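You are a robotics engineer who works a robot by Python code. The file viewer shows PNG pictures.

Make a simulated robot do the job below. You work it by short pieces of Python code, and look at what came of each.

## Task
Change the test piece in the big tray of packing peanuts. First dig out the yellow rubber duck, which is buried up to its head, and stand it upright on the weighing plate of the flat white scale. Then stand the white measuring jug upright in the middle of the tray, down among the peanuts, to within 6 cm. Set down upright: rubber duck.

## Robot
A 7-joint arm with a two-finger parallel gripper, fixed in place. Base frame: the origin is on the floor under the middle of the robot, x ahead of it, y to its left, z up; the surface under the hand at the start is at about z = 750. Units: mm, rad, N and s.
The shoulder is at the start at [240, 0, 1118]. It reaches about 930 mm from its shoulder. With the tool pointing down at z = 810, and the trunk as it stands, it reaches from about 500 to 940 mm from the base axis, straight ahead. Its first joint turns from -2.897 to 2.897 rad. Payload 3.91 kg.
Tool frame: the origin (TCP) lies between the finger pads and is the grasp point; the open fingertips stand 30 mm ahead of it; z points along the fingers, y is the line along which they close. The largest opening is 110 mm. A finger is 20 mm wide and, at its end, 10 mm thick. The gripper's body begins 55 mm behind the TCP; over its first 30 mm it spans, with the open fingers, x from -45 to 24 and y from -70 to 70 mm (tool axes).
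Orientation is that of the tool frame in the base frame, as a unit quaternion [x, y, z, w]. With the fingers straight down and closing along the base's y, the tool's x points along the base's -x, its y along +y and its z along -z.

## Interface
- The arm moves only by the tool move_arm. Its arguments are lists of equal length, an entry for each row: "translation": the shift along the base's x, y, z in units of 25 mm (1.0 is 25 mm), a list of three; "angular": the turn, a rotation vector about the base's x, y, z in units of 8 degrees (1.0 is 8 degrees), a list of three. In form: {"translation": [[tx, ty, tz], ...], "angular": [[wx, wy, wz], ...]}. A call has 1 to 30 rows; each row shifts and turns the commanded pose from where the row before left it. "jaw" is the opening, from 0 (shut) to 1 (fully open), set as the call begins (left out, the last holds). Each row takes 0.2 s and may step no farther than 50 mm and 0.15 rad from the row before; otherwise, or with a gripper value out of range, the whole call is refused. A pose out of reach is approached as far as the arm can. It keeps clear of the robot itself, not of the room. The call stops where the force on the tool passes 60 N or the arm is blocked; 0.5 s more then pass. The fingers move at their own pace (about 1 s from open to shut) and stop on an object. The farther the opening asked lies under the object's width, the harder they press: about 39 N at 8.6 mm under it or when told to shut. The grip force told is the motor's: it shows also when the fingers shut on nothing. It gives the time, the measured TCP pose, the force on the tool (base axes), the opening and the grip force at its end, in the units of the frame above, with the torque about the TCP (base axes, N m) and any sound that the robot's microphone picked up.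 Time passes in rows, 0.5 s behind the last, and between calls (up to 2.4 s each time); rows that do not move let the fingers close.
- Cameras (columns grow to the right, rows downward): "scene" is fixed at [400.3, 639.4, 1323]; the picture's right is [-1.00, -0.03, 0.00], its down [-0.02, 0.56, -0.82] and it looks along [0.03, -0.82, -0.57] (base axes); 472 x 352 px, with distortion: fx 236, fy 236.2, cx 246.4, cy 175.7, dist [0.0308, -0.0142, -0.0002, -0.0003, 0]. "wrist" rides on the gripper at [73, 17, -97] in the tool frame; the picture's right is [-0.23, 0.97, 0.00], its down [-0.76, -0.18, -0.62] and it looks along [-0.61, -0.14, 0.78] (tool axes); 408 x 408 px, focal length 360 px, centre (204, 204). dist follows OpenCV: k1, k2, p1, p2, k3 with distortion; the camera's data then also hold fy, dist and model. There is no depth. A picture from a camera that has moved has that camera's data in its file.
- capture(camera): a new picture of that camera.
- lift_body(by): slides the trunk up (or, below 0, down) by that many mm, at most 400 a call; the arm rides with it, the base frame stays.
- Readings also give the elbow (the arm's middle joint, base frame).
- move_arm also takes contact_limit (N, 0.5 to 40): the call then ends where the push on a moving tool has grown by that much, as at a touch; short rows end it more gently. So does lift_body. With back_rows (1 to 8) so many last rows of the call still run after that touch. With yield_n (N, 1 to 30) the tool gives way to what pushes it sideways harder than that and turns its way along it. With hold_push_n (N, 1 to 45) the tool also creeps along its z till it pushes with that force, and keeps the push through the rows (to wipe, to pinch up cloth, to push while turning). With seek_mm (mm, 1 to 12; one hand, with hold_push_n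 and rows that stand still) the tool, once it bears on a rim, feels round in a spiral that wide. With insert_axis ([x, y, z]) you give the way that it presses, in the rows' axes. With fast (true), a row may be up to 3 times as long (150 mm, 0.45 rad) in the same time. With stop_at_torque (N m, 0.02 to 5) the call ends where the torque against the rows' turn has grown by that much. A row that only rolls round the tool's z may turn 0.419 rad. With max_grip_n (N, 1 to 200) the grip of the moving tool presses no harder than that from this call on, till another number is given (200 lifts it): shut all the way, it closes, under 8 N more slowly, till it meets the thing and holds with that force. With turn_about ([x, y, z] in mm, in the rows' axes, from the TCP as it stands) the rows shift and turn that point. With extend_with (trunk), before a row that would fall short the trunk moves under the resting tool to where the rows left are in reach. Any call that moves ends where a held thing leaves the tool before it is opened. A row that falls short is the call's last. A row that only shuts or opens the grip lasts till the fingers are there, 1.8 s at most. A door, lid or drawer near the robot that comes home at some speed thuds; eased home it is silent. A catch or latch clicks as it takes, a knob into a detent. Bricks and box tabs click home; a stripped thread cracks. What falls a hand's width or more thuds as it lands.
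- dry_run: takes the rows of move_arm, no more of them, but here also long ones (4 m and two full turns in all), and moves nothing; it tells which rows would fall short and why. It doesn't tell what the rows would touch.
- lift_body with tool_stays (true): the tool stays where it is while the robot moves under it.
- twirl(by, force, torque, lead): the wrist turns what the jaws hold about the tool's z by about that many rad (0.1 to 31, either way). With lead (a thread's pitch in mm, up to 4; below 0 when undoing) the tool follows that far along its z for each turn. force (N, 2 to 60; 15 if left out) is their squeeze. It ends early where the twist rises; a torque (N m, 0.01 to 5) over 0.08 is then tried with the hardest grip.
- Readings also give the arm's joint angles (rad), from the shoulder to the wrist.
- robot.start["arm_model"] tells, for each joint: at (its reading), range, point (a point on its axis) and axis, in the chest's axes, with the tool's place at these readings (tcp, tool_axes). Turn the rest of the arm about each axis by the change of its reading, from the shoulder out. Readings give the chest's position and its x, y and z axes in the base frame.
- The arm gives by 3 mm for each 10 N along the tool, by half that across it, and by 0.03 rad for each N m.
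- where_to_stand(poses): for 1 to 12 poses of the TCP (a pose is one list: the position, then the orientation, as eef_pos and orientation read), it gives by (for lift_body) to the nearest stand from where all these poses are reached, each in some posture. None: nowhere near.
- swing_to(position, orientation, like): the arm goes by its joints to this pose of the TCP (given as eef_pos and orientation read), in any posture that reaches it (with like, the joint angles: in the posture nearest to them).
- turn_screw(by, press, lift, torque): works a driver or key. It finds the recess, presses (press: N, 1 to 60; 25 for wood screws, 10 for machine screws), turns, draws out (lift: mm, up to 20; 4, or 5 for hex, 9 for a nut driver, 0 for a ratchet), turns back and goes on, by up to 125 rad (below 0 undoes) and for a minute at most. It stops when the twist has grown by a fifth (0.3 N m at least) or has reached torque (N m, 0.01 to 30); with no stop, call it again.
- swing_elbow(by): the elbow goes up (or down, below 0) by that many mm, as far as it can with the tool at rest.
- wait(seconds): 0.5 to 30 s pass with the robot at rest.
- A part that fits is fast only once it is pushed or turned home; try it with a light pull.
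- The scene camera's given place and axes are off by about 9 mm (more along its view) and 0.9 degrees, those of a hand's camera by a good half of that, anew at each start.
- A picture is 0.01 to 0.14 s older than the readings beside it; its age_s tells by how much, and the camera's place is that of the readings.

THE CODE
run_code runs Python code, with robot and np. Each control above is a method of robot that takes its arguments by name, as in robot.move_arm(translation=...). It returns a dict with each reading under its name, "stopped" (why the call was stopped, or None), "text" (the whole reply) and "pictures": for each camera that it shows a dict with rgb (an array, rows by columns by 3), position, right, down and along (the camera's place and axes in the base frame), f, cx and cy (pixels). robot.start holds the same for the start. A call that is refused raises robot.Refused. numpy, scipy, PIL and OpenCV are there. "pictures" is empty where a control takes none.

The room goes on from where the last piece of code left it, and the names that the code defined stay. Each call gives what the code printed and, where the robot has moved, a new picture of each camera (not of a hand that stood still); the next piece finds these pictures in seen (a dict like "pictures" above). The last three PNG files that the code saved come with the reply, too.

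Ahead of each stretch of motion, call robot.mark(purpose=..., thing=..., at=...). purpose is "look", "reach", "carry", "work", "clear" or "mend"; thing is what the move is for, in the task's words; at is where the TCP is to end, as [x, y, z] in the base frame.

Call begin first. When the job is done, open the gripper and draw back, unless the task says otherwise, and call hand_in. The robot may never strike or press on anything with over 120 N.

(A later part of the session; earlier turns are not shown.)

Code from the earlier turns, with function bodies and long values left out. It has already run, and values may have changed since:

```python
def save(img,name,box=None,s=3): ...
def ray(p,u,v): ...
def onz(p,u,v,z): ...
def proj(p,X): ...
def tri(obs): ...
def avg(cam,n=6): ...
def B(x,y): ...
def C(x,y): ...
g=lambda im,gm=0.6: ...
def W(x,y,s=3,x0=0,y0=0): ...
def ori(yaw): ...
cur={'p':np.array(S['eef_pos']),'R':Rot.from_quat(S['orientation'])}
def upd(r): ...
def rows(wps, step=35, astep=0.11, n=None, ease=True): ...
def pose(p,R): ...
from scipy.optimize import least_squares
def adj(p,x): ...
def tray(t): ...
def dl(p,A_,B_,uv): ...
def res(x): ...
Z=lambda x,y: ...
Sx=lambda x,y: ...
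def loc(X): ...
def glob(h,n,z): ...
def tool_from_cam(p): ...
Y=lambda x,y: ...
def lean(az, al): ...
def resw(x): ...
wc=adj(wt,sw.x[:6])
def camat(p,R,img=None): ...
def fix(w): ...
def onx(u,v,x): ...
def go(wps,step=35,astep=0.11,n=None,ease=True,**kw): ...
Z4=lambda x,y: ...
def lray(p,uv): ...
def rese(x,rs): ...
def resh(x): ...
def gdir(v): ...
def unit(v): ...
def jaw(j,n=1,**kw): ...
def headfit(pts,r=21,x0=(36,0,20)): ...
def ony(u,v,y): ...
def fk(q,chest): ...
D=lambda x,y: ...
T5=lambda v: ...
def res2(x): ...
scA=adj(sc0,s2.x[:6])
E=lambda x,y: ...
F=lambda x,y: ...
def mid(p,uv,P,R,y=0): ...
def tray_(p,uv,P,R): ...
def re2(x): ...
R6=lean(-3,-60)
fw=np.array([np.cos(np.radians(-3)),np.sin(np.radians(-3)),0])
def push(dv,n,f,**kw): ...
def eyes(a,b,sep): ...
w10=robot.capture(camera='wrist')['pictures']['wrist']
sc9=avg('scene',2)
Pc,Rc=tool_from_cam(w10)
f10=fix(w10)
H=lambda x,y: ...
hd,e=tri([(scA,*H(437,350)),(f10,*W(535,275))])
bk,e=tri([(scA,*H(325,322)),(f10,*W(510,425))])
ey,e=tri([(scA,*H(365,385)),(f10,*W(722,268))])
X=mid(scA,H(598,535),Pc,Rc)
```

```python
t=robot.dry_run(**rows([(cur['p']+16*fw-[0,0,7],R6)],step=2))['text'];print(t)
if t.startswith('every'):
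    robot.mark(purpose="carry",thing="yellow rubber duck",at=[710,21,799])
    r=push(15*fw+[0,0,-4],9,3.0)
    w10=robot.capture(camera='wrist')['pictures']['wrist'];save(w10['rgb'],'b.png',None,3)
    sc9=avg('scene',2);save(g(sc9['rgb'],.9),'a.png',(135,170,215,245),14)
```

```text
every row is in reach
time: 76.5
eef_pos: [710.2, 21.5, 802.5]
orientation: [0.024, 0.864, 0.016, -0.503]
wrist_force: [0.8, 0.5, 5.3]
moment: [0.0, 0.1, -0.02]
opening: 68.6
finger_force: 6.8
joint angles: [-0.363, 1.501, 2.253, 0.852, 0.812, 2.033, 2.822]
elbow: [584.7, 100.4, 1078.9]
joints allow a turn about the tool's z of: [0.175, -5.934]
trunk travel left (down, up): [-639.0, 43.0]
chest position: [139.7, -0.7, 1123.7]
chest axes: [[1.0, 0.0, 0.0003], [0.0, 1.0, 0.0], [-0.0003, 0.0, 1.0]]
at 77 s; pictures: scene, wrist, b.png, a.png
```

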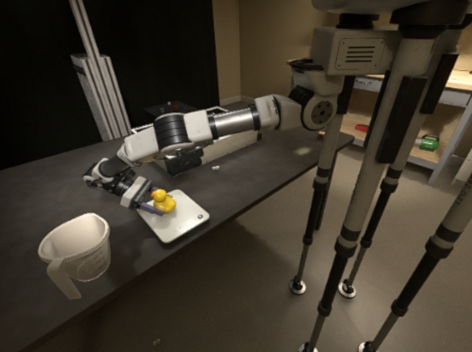

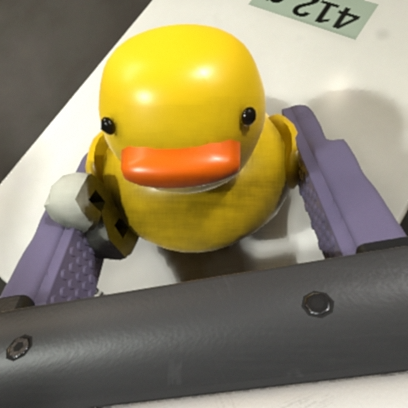

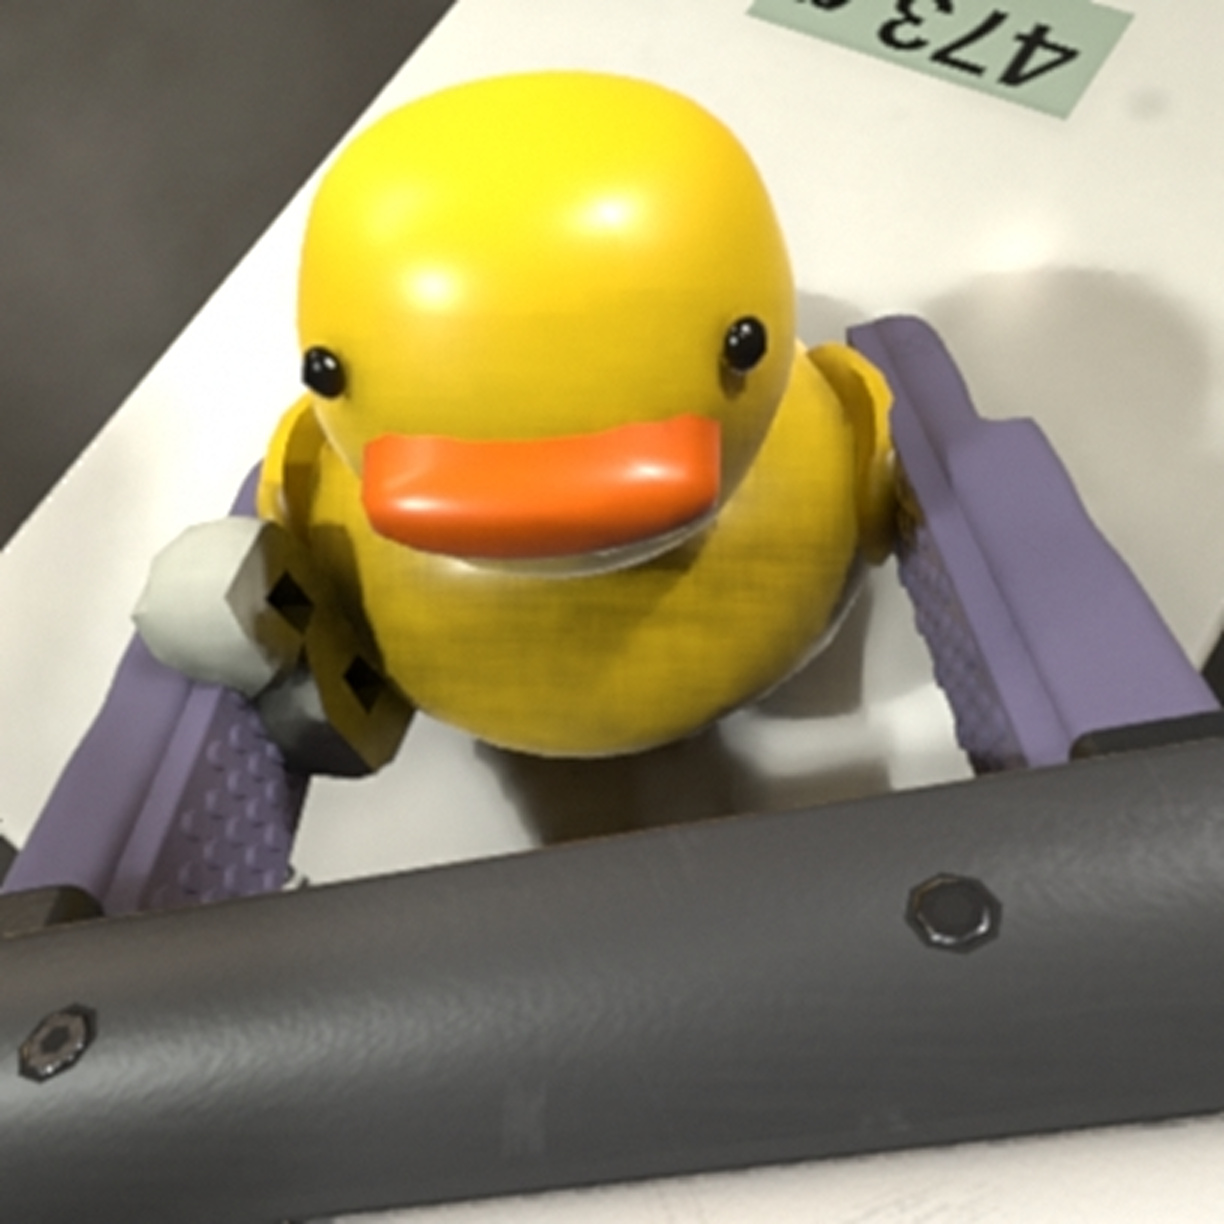

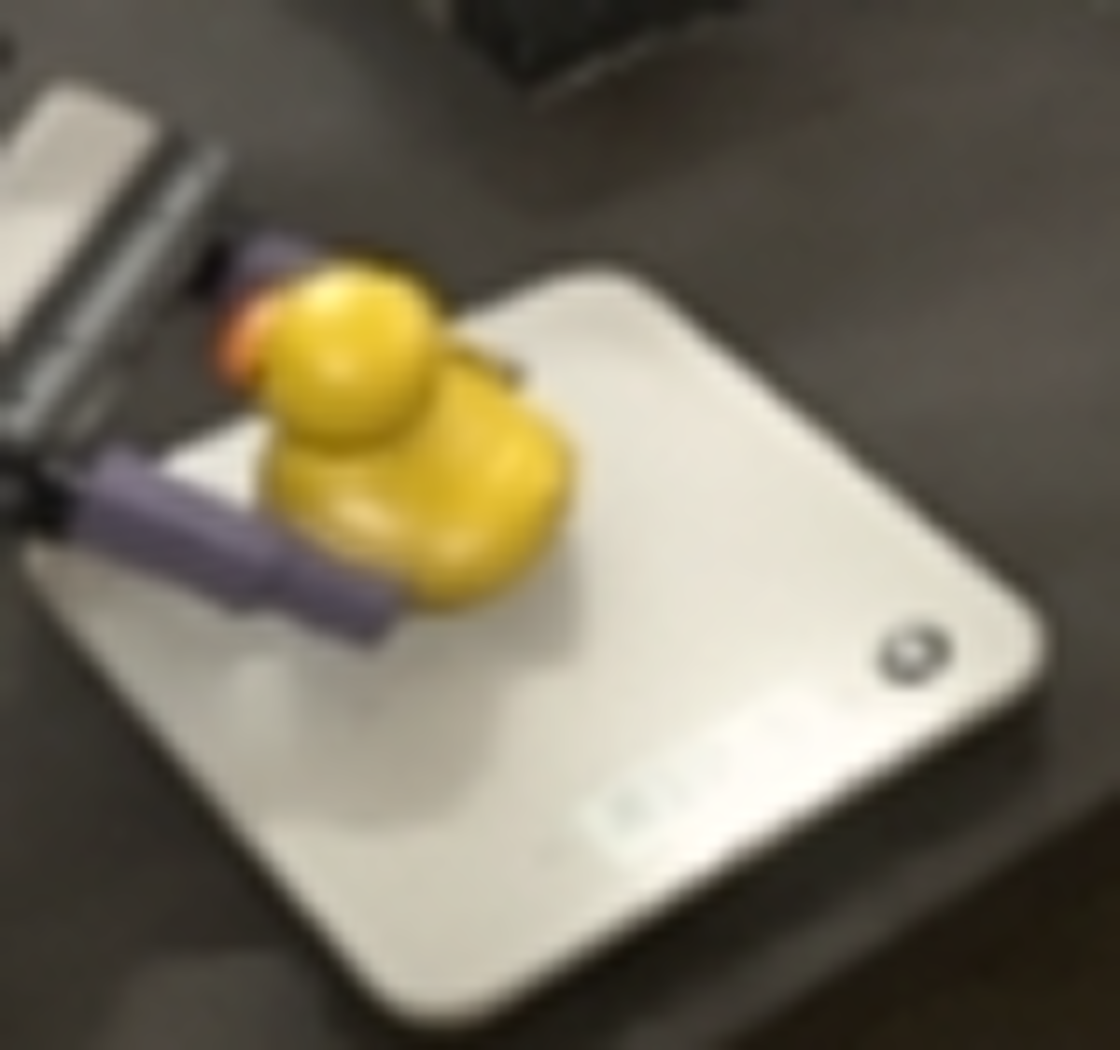

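```python
robot.mark(purpose="clear",thing="yellow rubber duck",at=list(cur['p']))
r=jaw(0.9,3)
w11=robot.capture(camera='wrist')['pictures']['wrist'];save(w11['rgb'],'b.png',None,3)
sc9=avg('scene',2);save(g(sc9['rgb'],.9),'a.png',(135,170,215,245),14)
```

```text
time: 79.1
eef_pos: [710.4, 21.2, 802.4]
orientation: [0.024, 0.865, 0.016, -0.501]
wrist_force: [0.7, 0.4, 0.5]
mean force: [0.09, 0.17, 0.12]
moment: [-0.01, -0.03, 0.03]
opening: 99.1
finger_force: 0.0
joint angles: [-0.346, 1.522, 2.311, 0.852, 0.763, 2.012, 2.843]
elbow: [582.4, 95.7, 1082.9]
joints allow a turn about the tool's z of: [0.175, -5.934]
trunk travel left (down, up): [-640.0, 43.0]
chest position: [139.9, 0.1, 1124.3]
chest axes: [[1.0, 0.0, 0.0], [0.0, 1.0, 0.0], [0.0, 0.0, 1.0]]
at 79 s; pictures: scene, wrist, b.png, a.png
```

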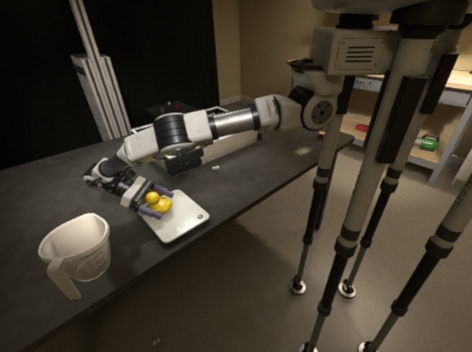

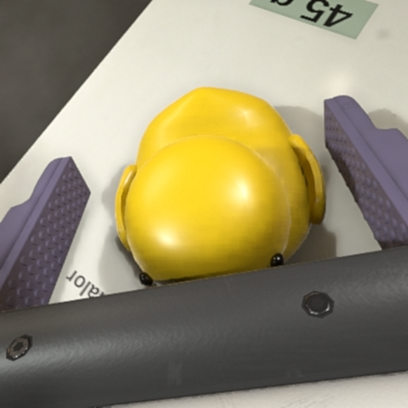

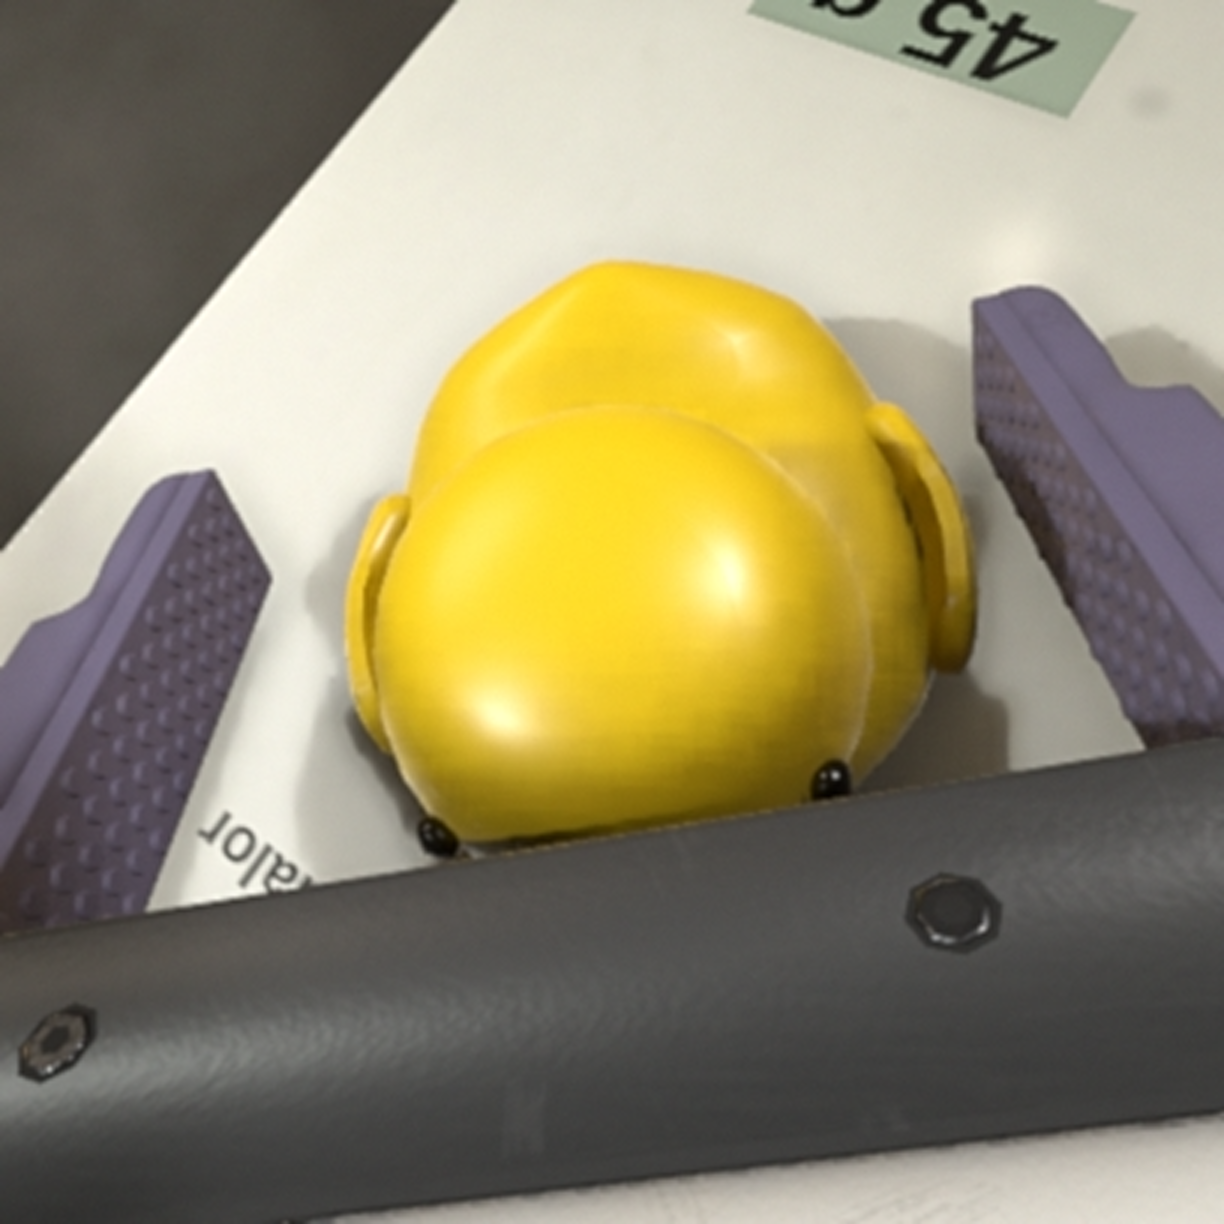

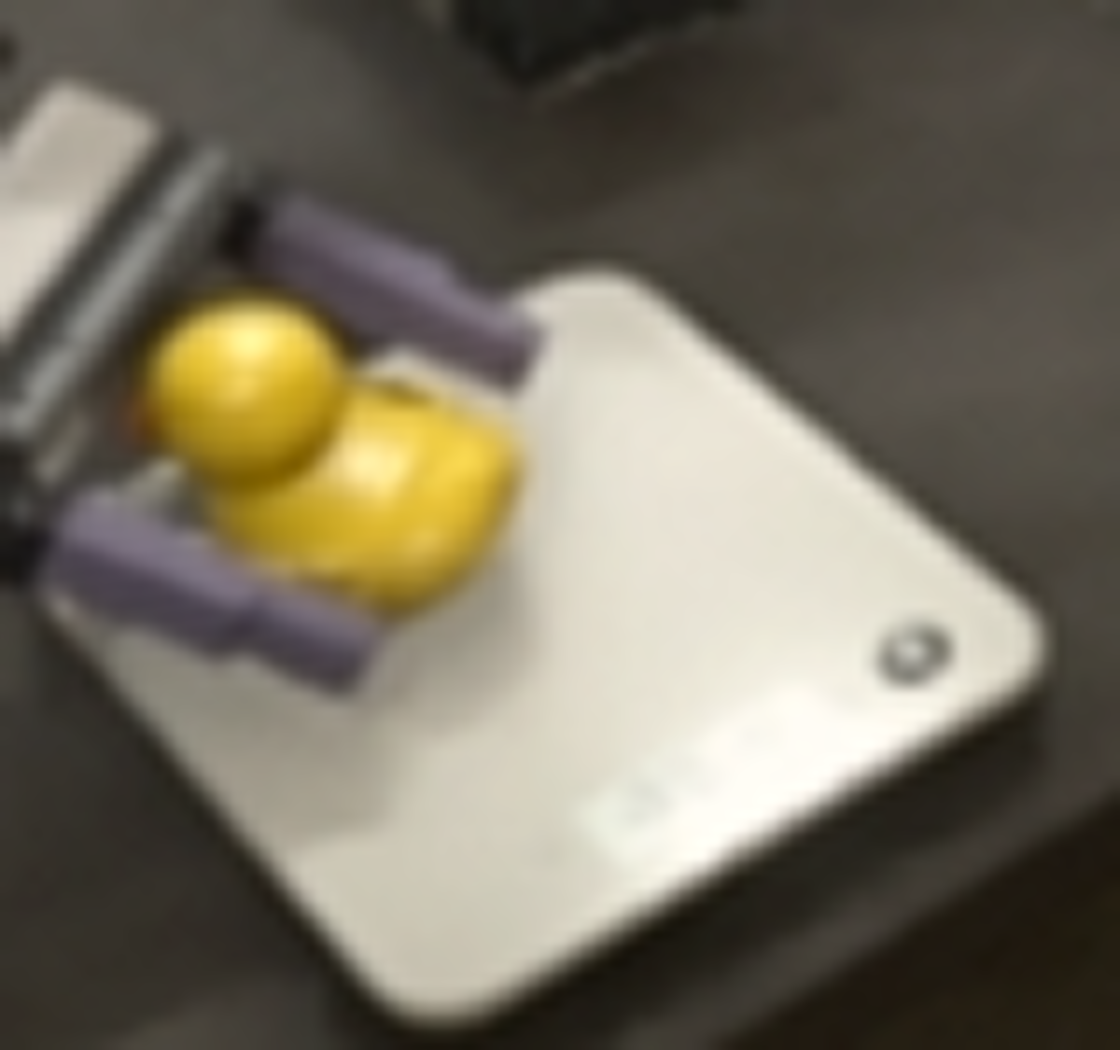

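```python
w12=robot.capture(camera='wrist')['pictures']['wrist'];print(np.abs(w12['rgb'].astype(float)-w11['rgb']).mean())
Pc,Rc=tool_from_cam(w12);f12=fix(w12)
hd,e=tri([(scA,*H(247,395)),(f12,*W(622,640))]);print('head',hd,Rc.inv().apply(hd-Pc),e)
print('tail',tri([(scA,*H(505,470)),(f12,*W(615,268))]))
print(eyes((322,373),(745,344),33),eyes((437,836),(832,780),33))
print('peanut?',onz(scA,*H(145,485),774))
cur['p']=Pc;cur['R']=R6
wp=[(Pc+[2,0,45],lean(-3,-52)),(Pc+[10,-10,100],lean(0,-30)),(np.array([735,-30,915.]),lean(10,0))]
print(robot.dry_run(**rows(wp,step=20,astep=.12))['text'])
```

```text
3.2089300589516854
head [725.85  25.56 824.04] [ 12.75   6.65 -25.78] [0.6, 0.6]
tail (array([668.21,  29.29, 802.48]), [1.6, 1.6])
[ 35.72   4.11 -17.27] [  4.23   4.65 -36.31]
peanut? [772.02   1.89 774.  ]
every row is in reach
at 79 s; pictures: scene, wrist
```

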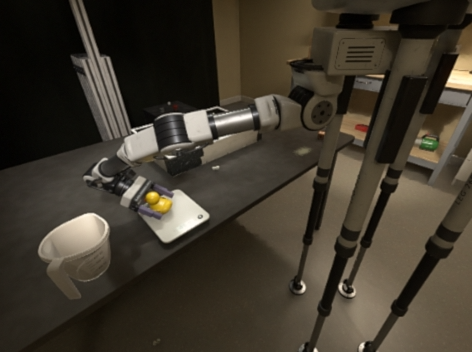

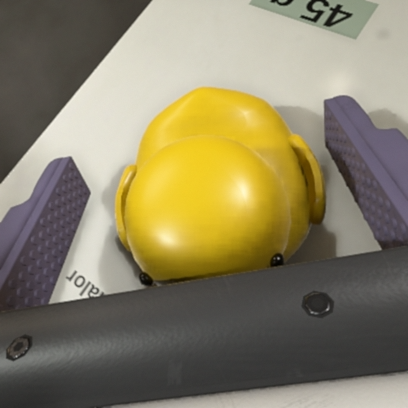

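```python
wp=[(Pc+[2,0,35],lean(-3,-56)),(Pc+[25,-5,72],lean(-3,-38)),(np.array([790,2,878.]),lean(-3,-15))]
t=robot.dry_run(**rows(wp,step=15,astep=.11))['text'];print(t)
if t.startswith('every'):
    robot.mark(purpose="clear",thing="yellow rubber duck",at=[790,2,878])
    r=go(wp,step=15,astep=.11)
    w13=robot.capture(camera='wrist')['pictures']['wrist'];save(w13['rgb'],'b.png',None,3)
    sc9=avg('scene',2);save(g(sc9['rgb'],.9),'a.png',(125,170,215,245),13)
```

```text
every row is in reach
time: 81.8
eef_pos: [790.3, 3.3, 878.4]
orientation: [0.028, 0.991, 0.007, -0.134]
wrist_force: [-0.9, 0.0, 0.7]
moment: [0.01, -0.01, -0.02]
opening: 99.1
finger_force: 0.1
joint angles: [-0.574, 1.845, 2.08, 1.344, 1.018, 1.4, 2.627]
elbow: [551.3, 166.5, 1205.5]
joints allow a turn about the tool's z of: [0.349, -5.76]
trunk travel left (down, up): [-640.0, 43.0]
chest position: [139.9, 0.2, 1124.2]
chest axes: [[1.0, 0.0, 0.0], [0.0, 1.0, -0.0001], [0.0, 0.0001, 1.0]]
at 82 s; pictures: scene, wrist, b.png, a.png
```

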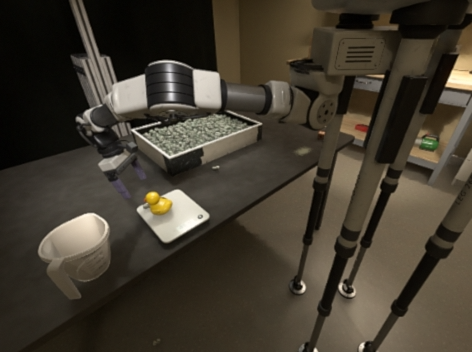

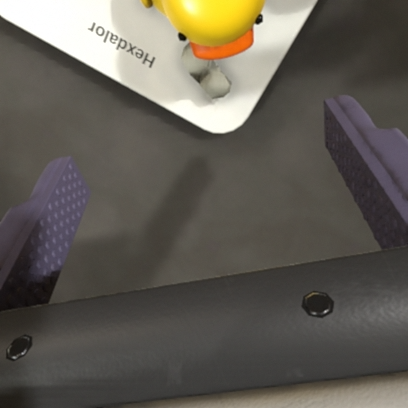

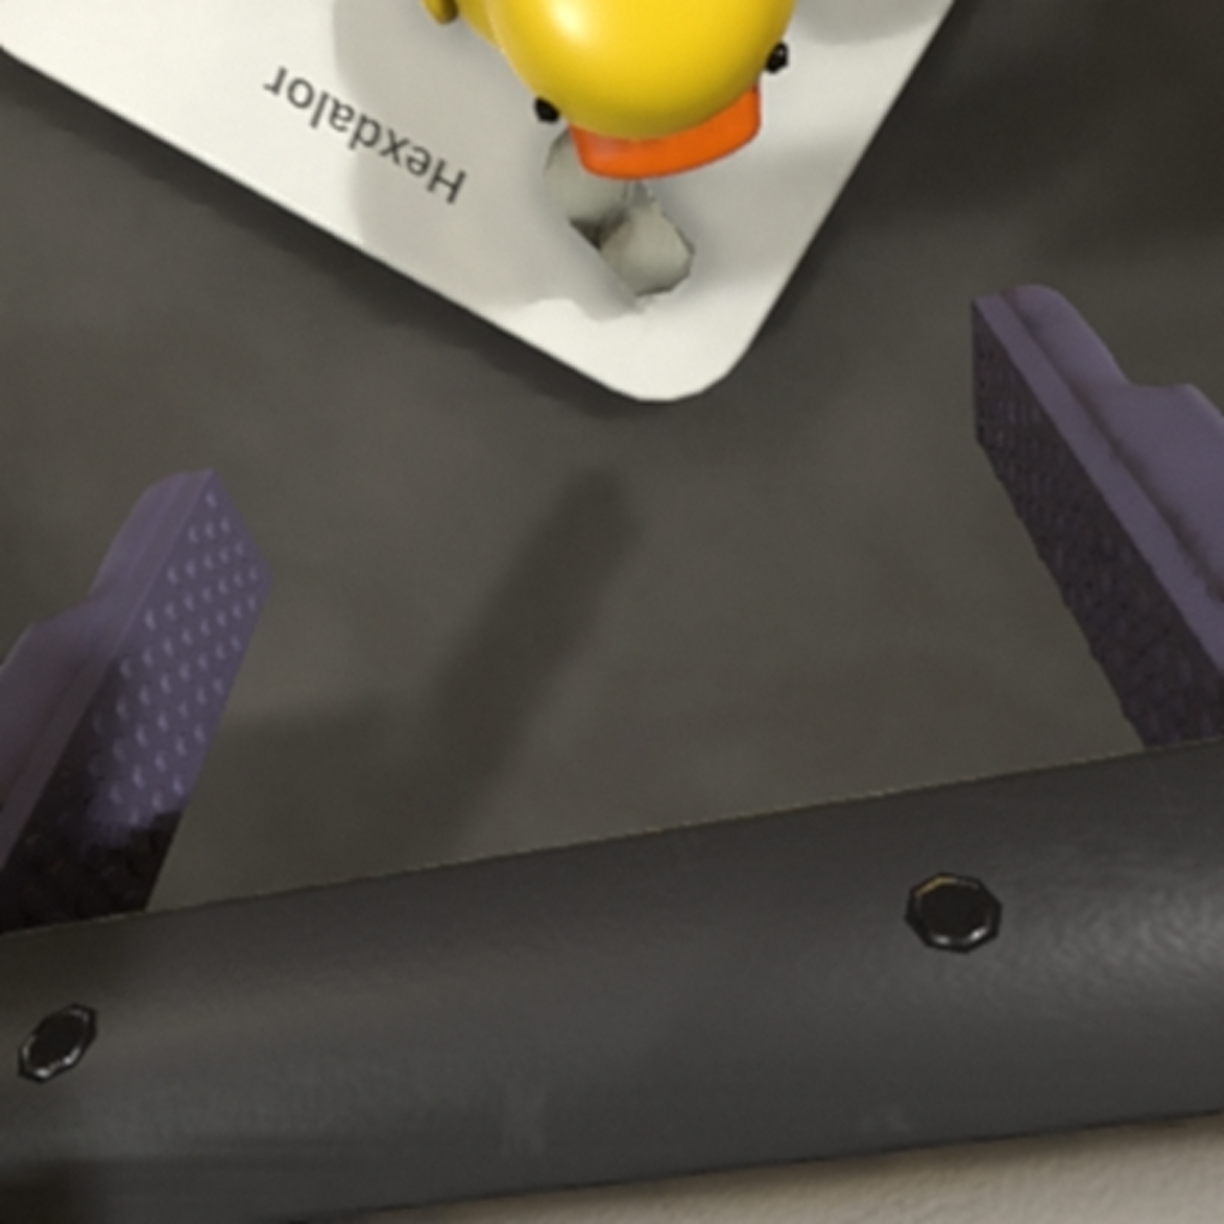

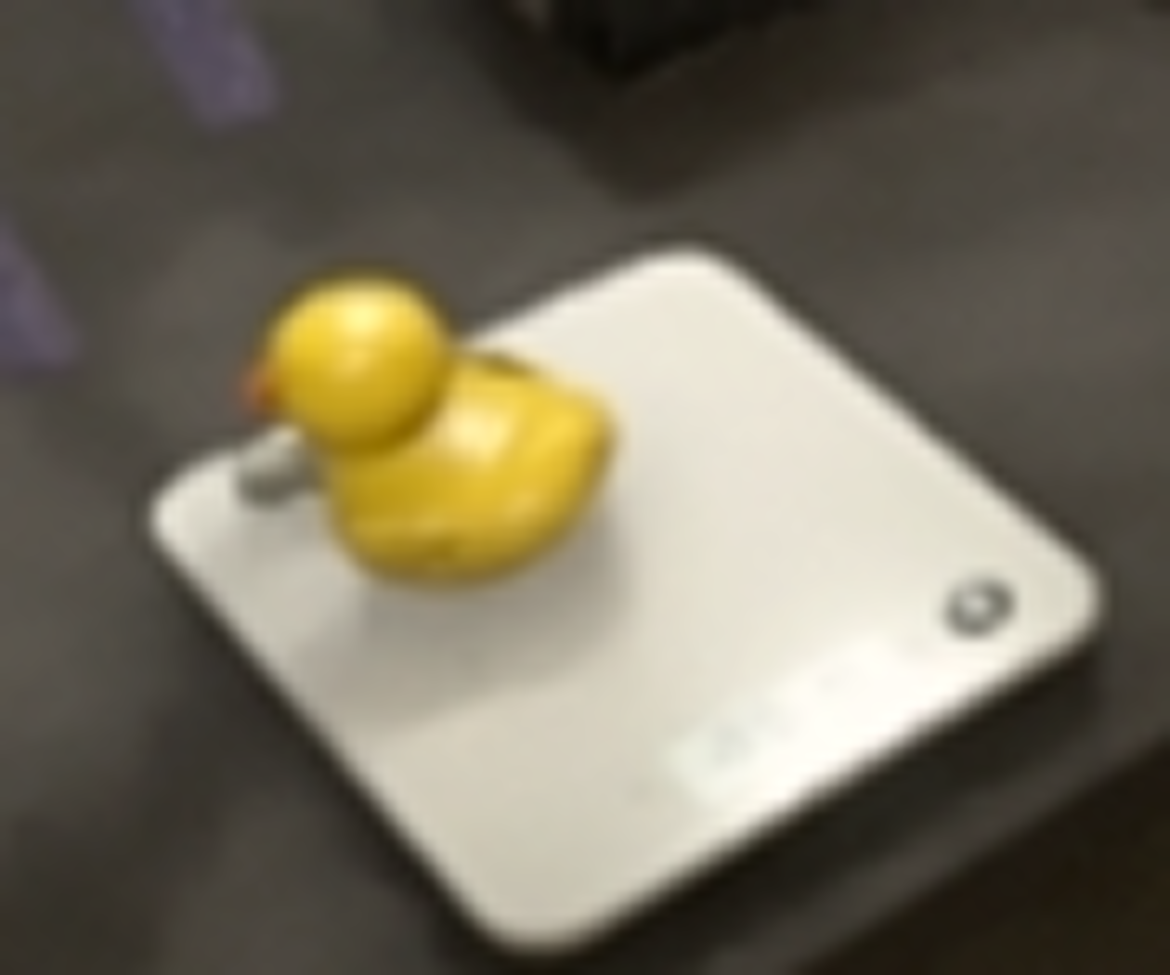

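```python
f13=fix(w13);J=lambda x,y:W(x,y,13,125,170)
a_=onz(f13,*W(590,177),774);b_=onz(f13,*W(648,248),774);print(a_,b_,np.degrees(np.arctan2(*(b_-a_)[1::-1])))
print(tri([(f13,*W(648,248)),(scA,*J(265,478))]))
print('beak',[onz(f13,*W(*q),818) for q in [(592,174),(680,172),(758,135)]])
print('eyes',tri([(f13,*W(777,58)),(f12,*W(832,780))]),tri([(f13,*W(546,110)),(f12,*W(437,836))]))
print('plate corner',tri([(f13,*W(665,400)),(scA,*J(150,518))]))
```

```text
[750.73   6.28 774.  ] [765.71  13.26 774.  ] 24.99351644098176
(array([766.34,  13.67, 774.73]), [0.8, 0.8])
beak [array([749.9 ,   9.94, 818.  ]), array([753.22,  22.4 , 818.  ]), array([751.56,  34.42, 818.  ])]
eyes (array([743.03,  38.14, 834.5 ]), [0.6, 0.6]) (array([739.59,   7.35, 826.46]), [0.9, 0.9])
plate corner (array([801.41,   9.13, 756.04]), [3.3, 3.3])
at 82 s; pictures: none, as the robot has not moved
```

```python
R7=lean(18,-28);d7=R7.apply([0,0,1]);P7=np.array([764.5,12.7,773.5])-30*d7
t=robot.dry_run(**rows([(P7-25*d7,R7),(P7,R7)],step=12))['text'];print(t)
if t.startswith('every'):
    robot.mark(purpose="mend",thing="packing peanut on the scale",at=list(P7))
    r=go([(P7-22*d7,R7)],step=14,astep=.1,jaw=36/110,max_grip_n=200)
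    r=go([(P7,R7)],step=5,ease=False,contact_limit=4)
    w14=robot.capture(camera='wrist')['pictures']['wrist'];save(w14['rgb'],'a.png',None,2)
    r=jaw(13/110,1,max_grip_n=3)
    w14=robot.capture(camera='wrist')['pictures']['wrist'];save(w14['rgb'],'b.png',None,2)
```

```text
every row is in reach
time: 83.6
eef_pos: [787.9, 23.0, 820.0]
orientation: [-0.151, 0.958, -0.034, -0.241]
wrist_force: [1.1, -0.2, -0.5]
moment: [0.02, -0.01, 0.02]
opening: 36.1
finger_force: 0.1
joint angles: [-0.529, 1.674, 2.152, 1.072, 0.853, 1.515, 2.489]
elbow: [565.4, 157.2, 1141.8]
joints allow a turn about the tool's z of: [0.524, -5.585]
trunk travel left (down, up): [-640.0, 43.0]
chest position: [140.6, 1.1, 1125.1]
chest axes: [[1.0, 0.0, -0.0001], [0.0, 1.0, 0.0], [0.0001, 0.0, 1.0]]
time: 85.1
eef_pos: [777.6, 19.2, 799.6]
orientation: [-0.151, 0.958, -0.034, -0.241]
wrist_force: [-0.9, 0.4, 0.5]
moment: [0.0, -0.02, 0.01]
opening: 36.1
finger_force: 0.0
joint angles: [-0.541, 1.651, 2.159, 1.112, 0.874, 1.471, 2.47]
elbow: [563.1, 160.6, 1134.4]
joints allow a turn about the tool's z of: [0.524, -5.585]
trunk travel left (down, up): [-640.0, 43.0]
chest position: [140.5, 1.1, 1124.9]
chest axes: [[1.0, 0.0, 0.0], [0.0, 1.0, 0.0], [0.0, 0.0, 1.0]]
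time: 86.9
eef_pos: [777.8, 19.5, 799.7]
orientation: [-0.151, 0.958, -0.034, -0.241]
wrist_force: [-0.6, -0.3, -0.3]
mean force: [0.16, 0.11, 0.09]
moment: [0.0, 0.01, -0.01]
opening: 14.2
finger_force: 0.1
joint angles: [-0.541, 1.651, 2.159, 1.11, 0.874, 1.471, 2.47]
elbow: [563.1, 160.6, 1134.4]
joints allow a turn about the tool's z of: [0.524, -5.585]
trunk travel left (down, up): [-640.0, 43.0]
chest position: [140.5, 1.1, 1124.9]
chest axes: [[1.0, 0.0, 0.0], [0.0, 1.0, 0.0], [0.0, 0.0, 1.0]]
at 87 s; pictures: scene, wrist, a.png, b.png
```

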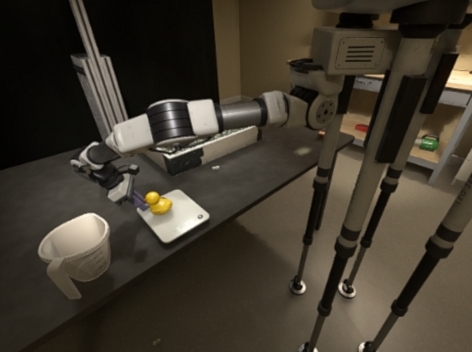

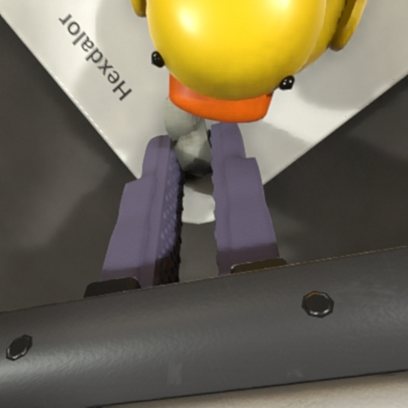

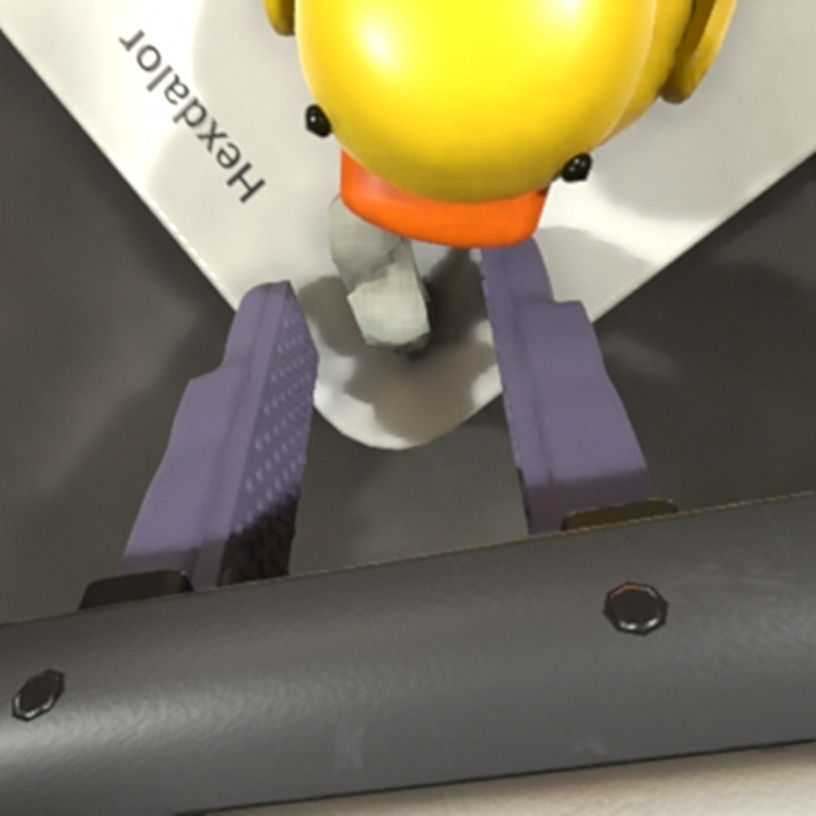

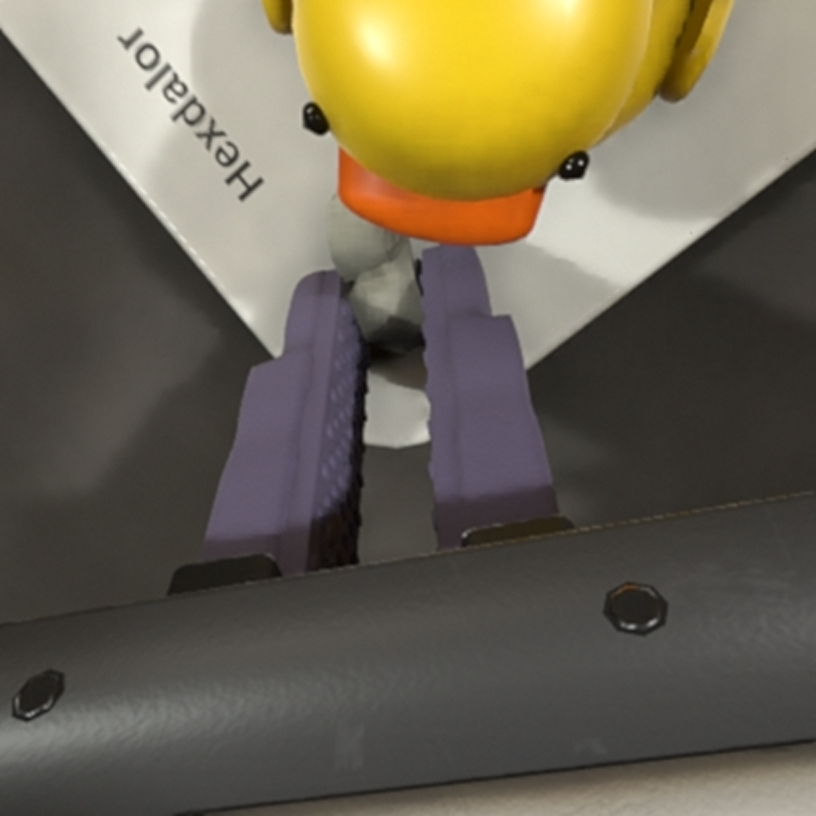

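```python
r=jaw(9.5/110,1,max_grip_n=3)
w14=robot.capture(camera='wrist')['pictures']['wrist'];save(w14['rgb'],'a.png',None,2)
r=go([(P7+[14,2,12],R7),(P7+[26,-5,45],R7)],step=10)
w15=robot.capture(camera='wrist')['pictures']['wrist'];save(w15['rgb'],'b.png',None,2)
```

```text
time: 87.3
eef_pos: [777.8, 19.5, 799.7]
orientation: [-0.151, 0.958, -0.034, -0.241]
wrist_force: [-0.5, -0.3, -0.4]
mean force: [0.2, -0.2, 0.11]
moment: [0.01, 0.01, 0.02]
opening: 10.1
finger_force: 0.1
joint angles: [-0.541, 1.651, 2.159, 1.11, 0.874, 1.471, 2.47]
elbow: [563.1, 160.6, 1134.4]
joints allow a turn about the tool's z of: [0.524, -5.585]
trunk travel left (down, up): [-640.0, 43.0]
chest position: [140.5, 1.1, 1124.9]
chest axes: [[1.0, 0.0, 0.0], [0.0, 1.0, 0.0], [0.0, 0.0, 1.0]]
time: 89.6
eef_pos: [804.1, 13.7, 845.9]
orientation: [-0.151, 0.958, -0.034, -0.241]
wrist_force: [-0.3, -0.3, 1.0]
moment: [-0.01, 0.0, 0.01]
opening: 10.1
finger_force: 0.3
joint angles: [-0.49, 1.682, 2.117, 0.998, 0.85, 1.578, 2.491]
elbow: [573.3, 140.8, 1151.3]
joints allow a turn about the tool's z of: [0.524, -5.585]
trunk travel left (down, up): [-640.0, 43.0]
chest position: [140.5, 1.1, 1124.9]
chest axes: [[1.0, 0.0, 0.0], [0.0, 1.0, 0.0], [0.0, 0.0, 1.0]]
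at 90 s; pictures: scene, wrist, a.png, b.png
```

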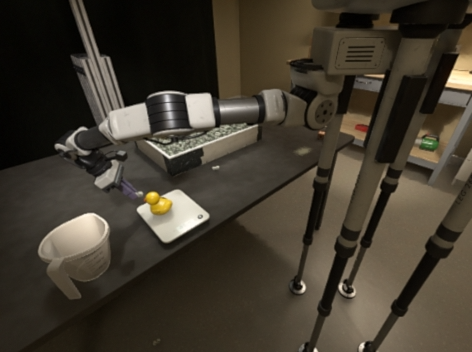

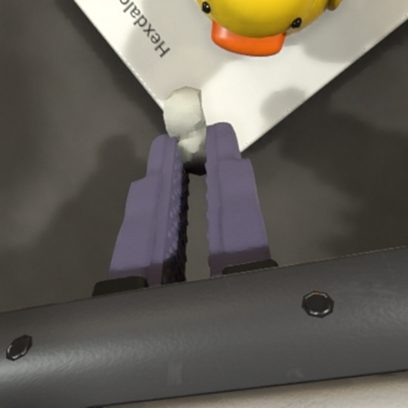

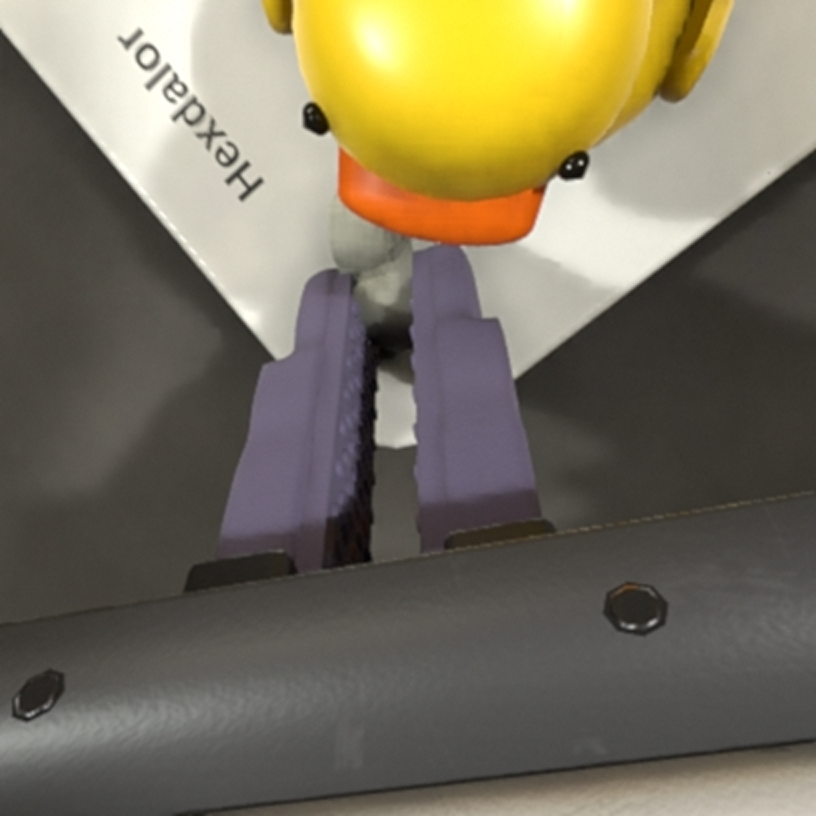

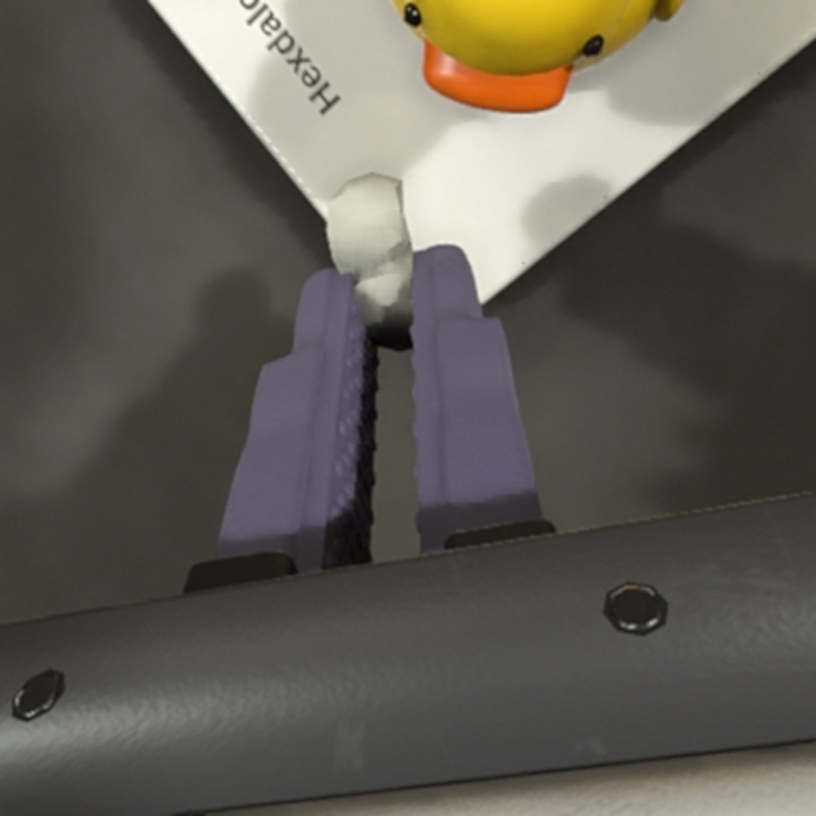

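```python
a_=onz(scA,*B(752,626),757);b_=onz(scA,*B(783,618),757);print(a_,b_,np.degrees(np.arctan2(*(a_-b_)[1::-1])))
P8=glob(-110,60,872);R8=ori(30)
wp=[(np.array([775,-110,905.]),lean(22,-16)),(P8+[10,45,33],lean(28,-3)),(P8,R8)]
t=robot.dry_run(**rows(wp,step=28))['text'];print(t,P8)
if t.startswith('every'):
    robot.mark(purpose="mend",thing="packing peanut back into the tray",at=list(P8))
    r=go(wp,step=28)
    w16=robot.capture(camera='wrist')['pictures']['wrist'];save(w16['rgb'],'a.png',None,2)
    r=jaw(44/110,1,max_grip_n=200)
```

```text
[ 567.44 -274.31  757.  ] [ 550.84 -283.37  757.  ] 28.606747440122458
every row is in reach [ 702.89 -346.13  872.  ]
time: 96.1
eef_pos: [702.6, -346.4, 872.2]
orientation: [-0.259, 0.966, 0.003, -0.005]
wrist_force: [0.1, -0.3, -0.4]
moment: [-0.01, 0.0, 0.0]
opening: 10.1
finger_force: 0.4
joint angles: [0.002, 1.88, 2.053, 1.47, 1.171, 1.155, 1.309]
elbow: [586.0, -32.3, 1211.8]
joints allow a turn about the tool's z of: [1.745, -4.538]
trunk travel left (down, up): [-633.0, 49.0]
chest position: [139.3, -1.7, 1119.1]
chest axes: [[1.0, 0.0, 0.0], [0.0, 1.0, 0.0001], [0.0, -0.0001, 1.0]]
time: 97.3
eef_pos: [702.7, -346.0, 872.5]
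orientation: [-0.259, 0.966, 0.003, -0.005]
wrist_force: [0.5, 0.2, 0.5]
mean force: [0.28, -0.12, -0.12]
moment: [0.01, -0.02, 0.01]
opening: 44.2
finger_force: 0.0
joint angles: [0.0, 1.88, 2.053, 1.471, 1.171, 1.155, 1.309]
elbow: [586.0, -32.3, 1211.8]
joints allow a turn about the tool's z of: [1.745, -4.538]
trunk travel left (down, up): [-633.0, 49.0]
chest position: [139.3, -1.6, 1119.1]
chest axes: [[1.0, 0.0, 0.0], [0.0, 1.0, 0.0], [0.0, 0.0, 1.0]]
at 97 s; pictures: scene, wrist, a.png
```

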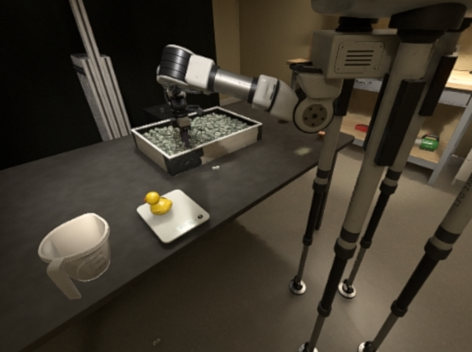

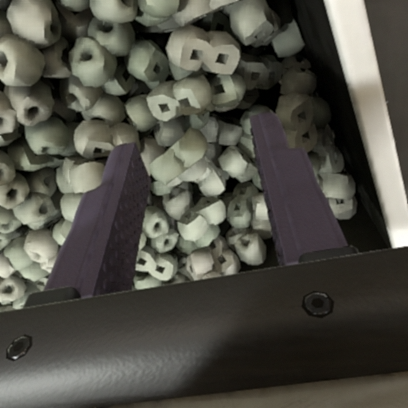

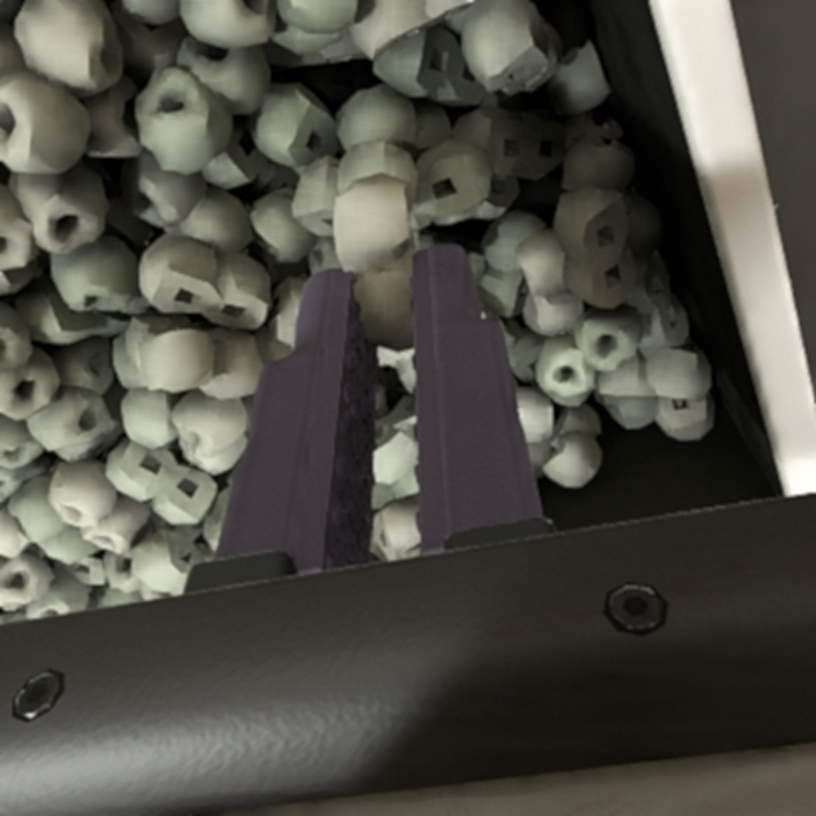

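```python
sc17=avg('scene',6)
w17=robot.capture(camera='wrist')['pictures']['wrist']
save(np.hstack([g(w16['rgb'],.7),g(w17['rgb'],.7)]),'a.png',None,1.8)
save(g(sc17['rgb'],.55),'b.png',None,3)
```

```text
at 98 s; pictures: a.png, b.png
```

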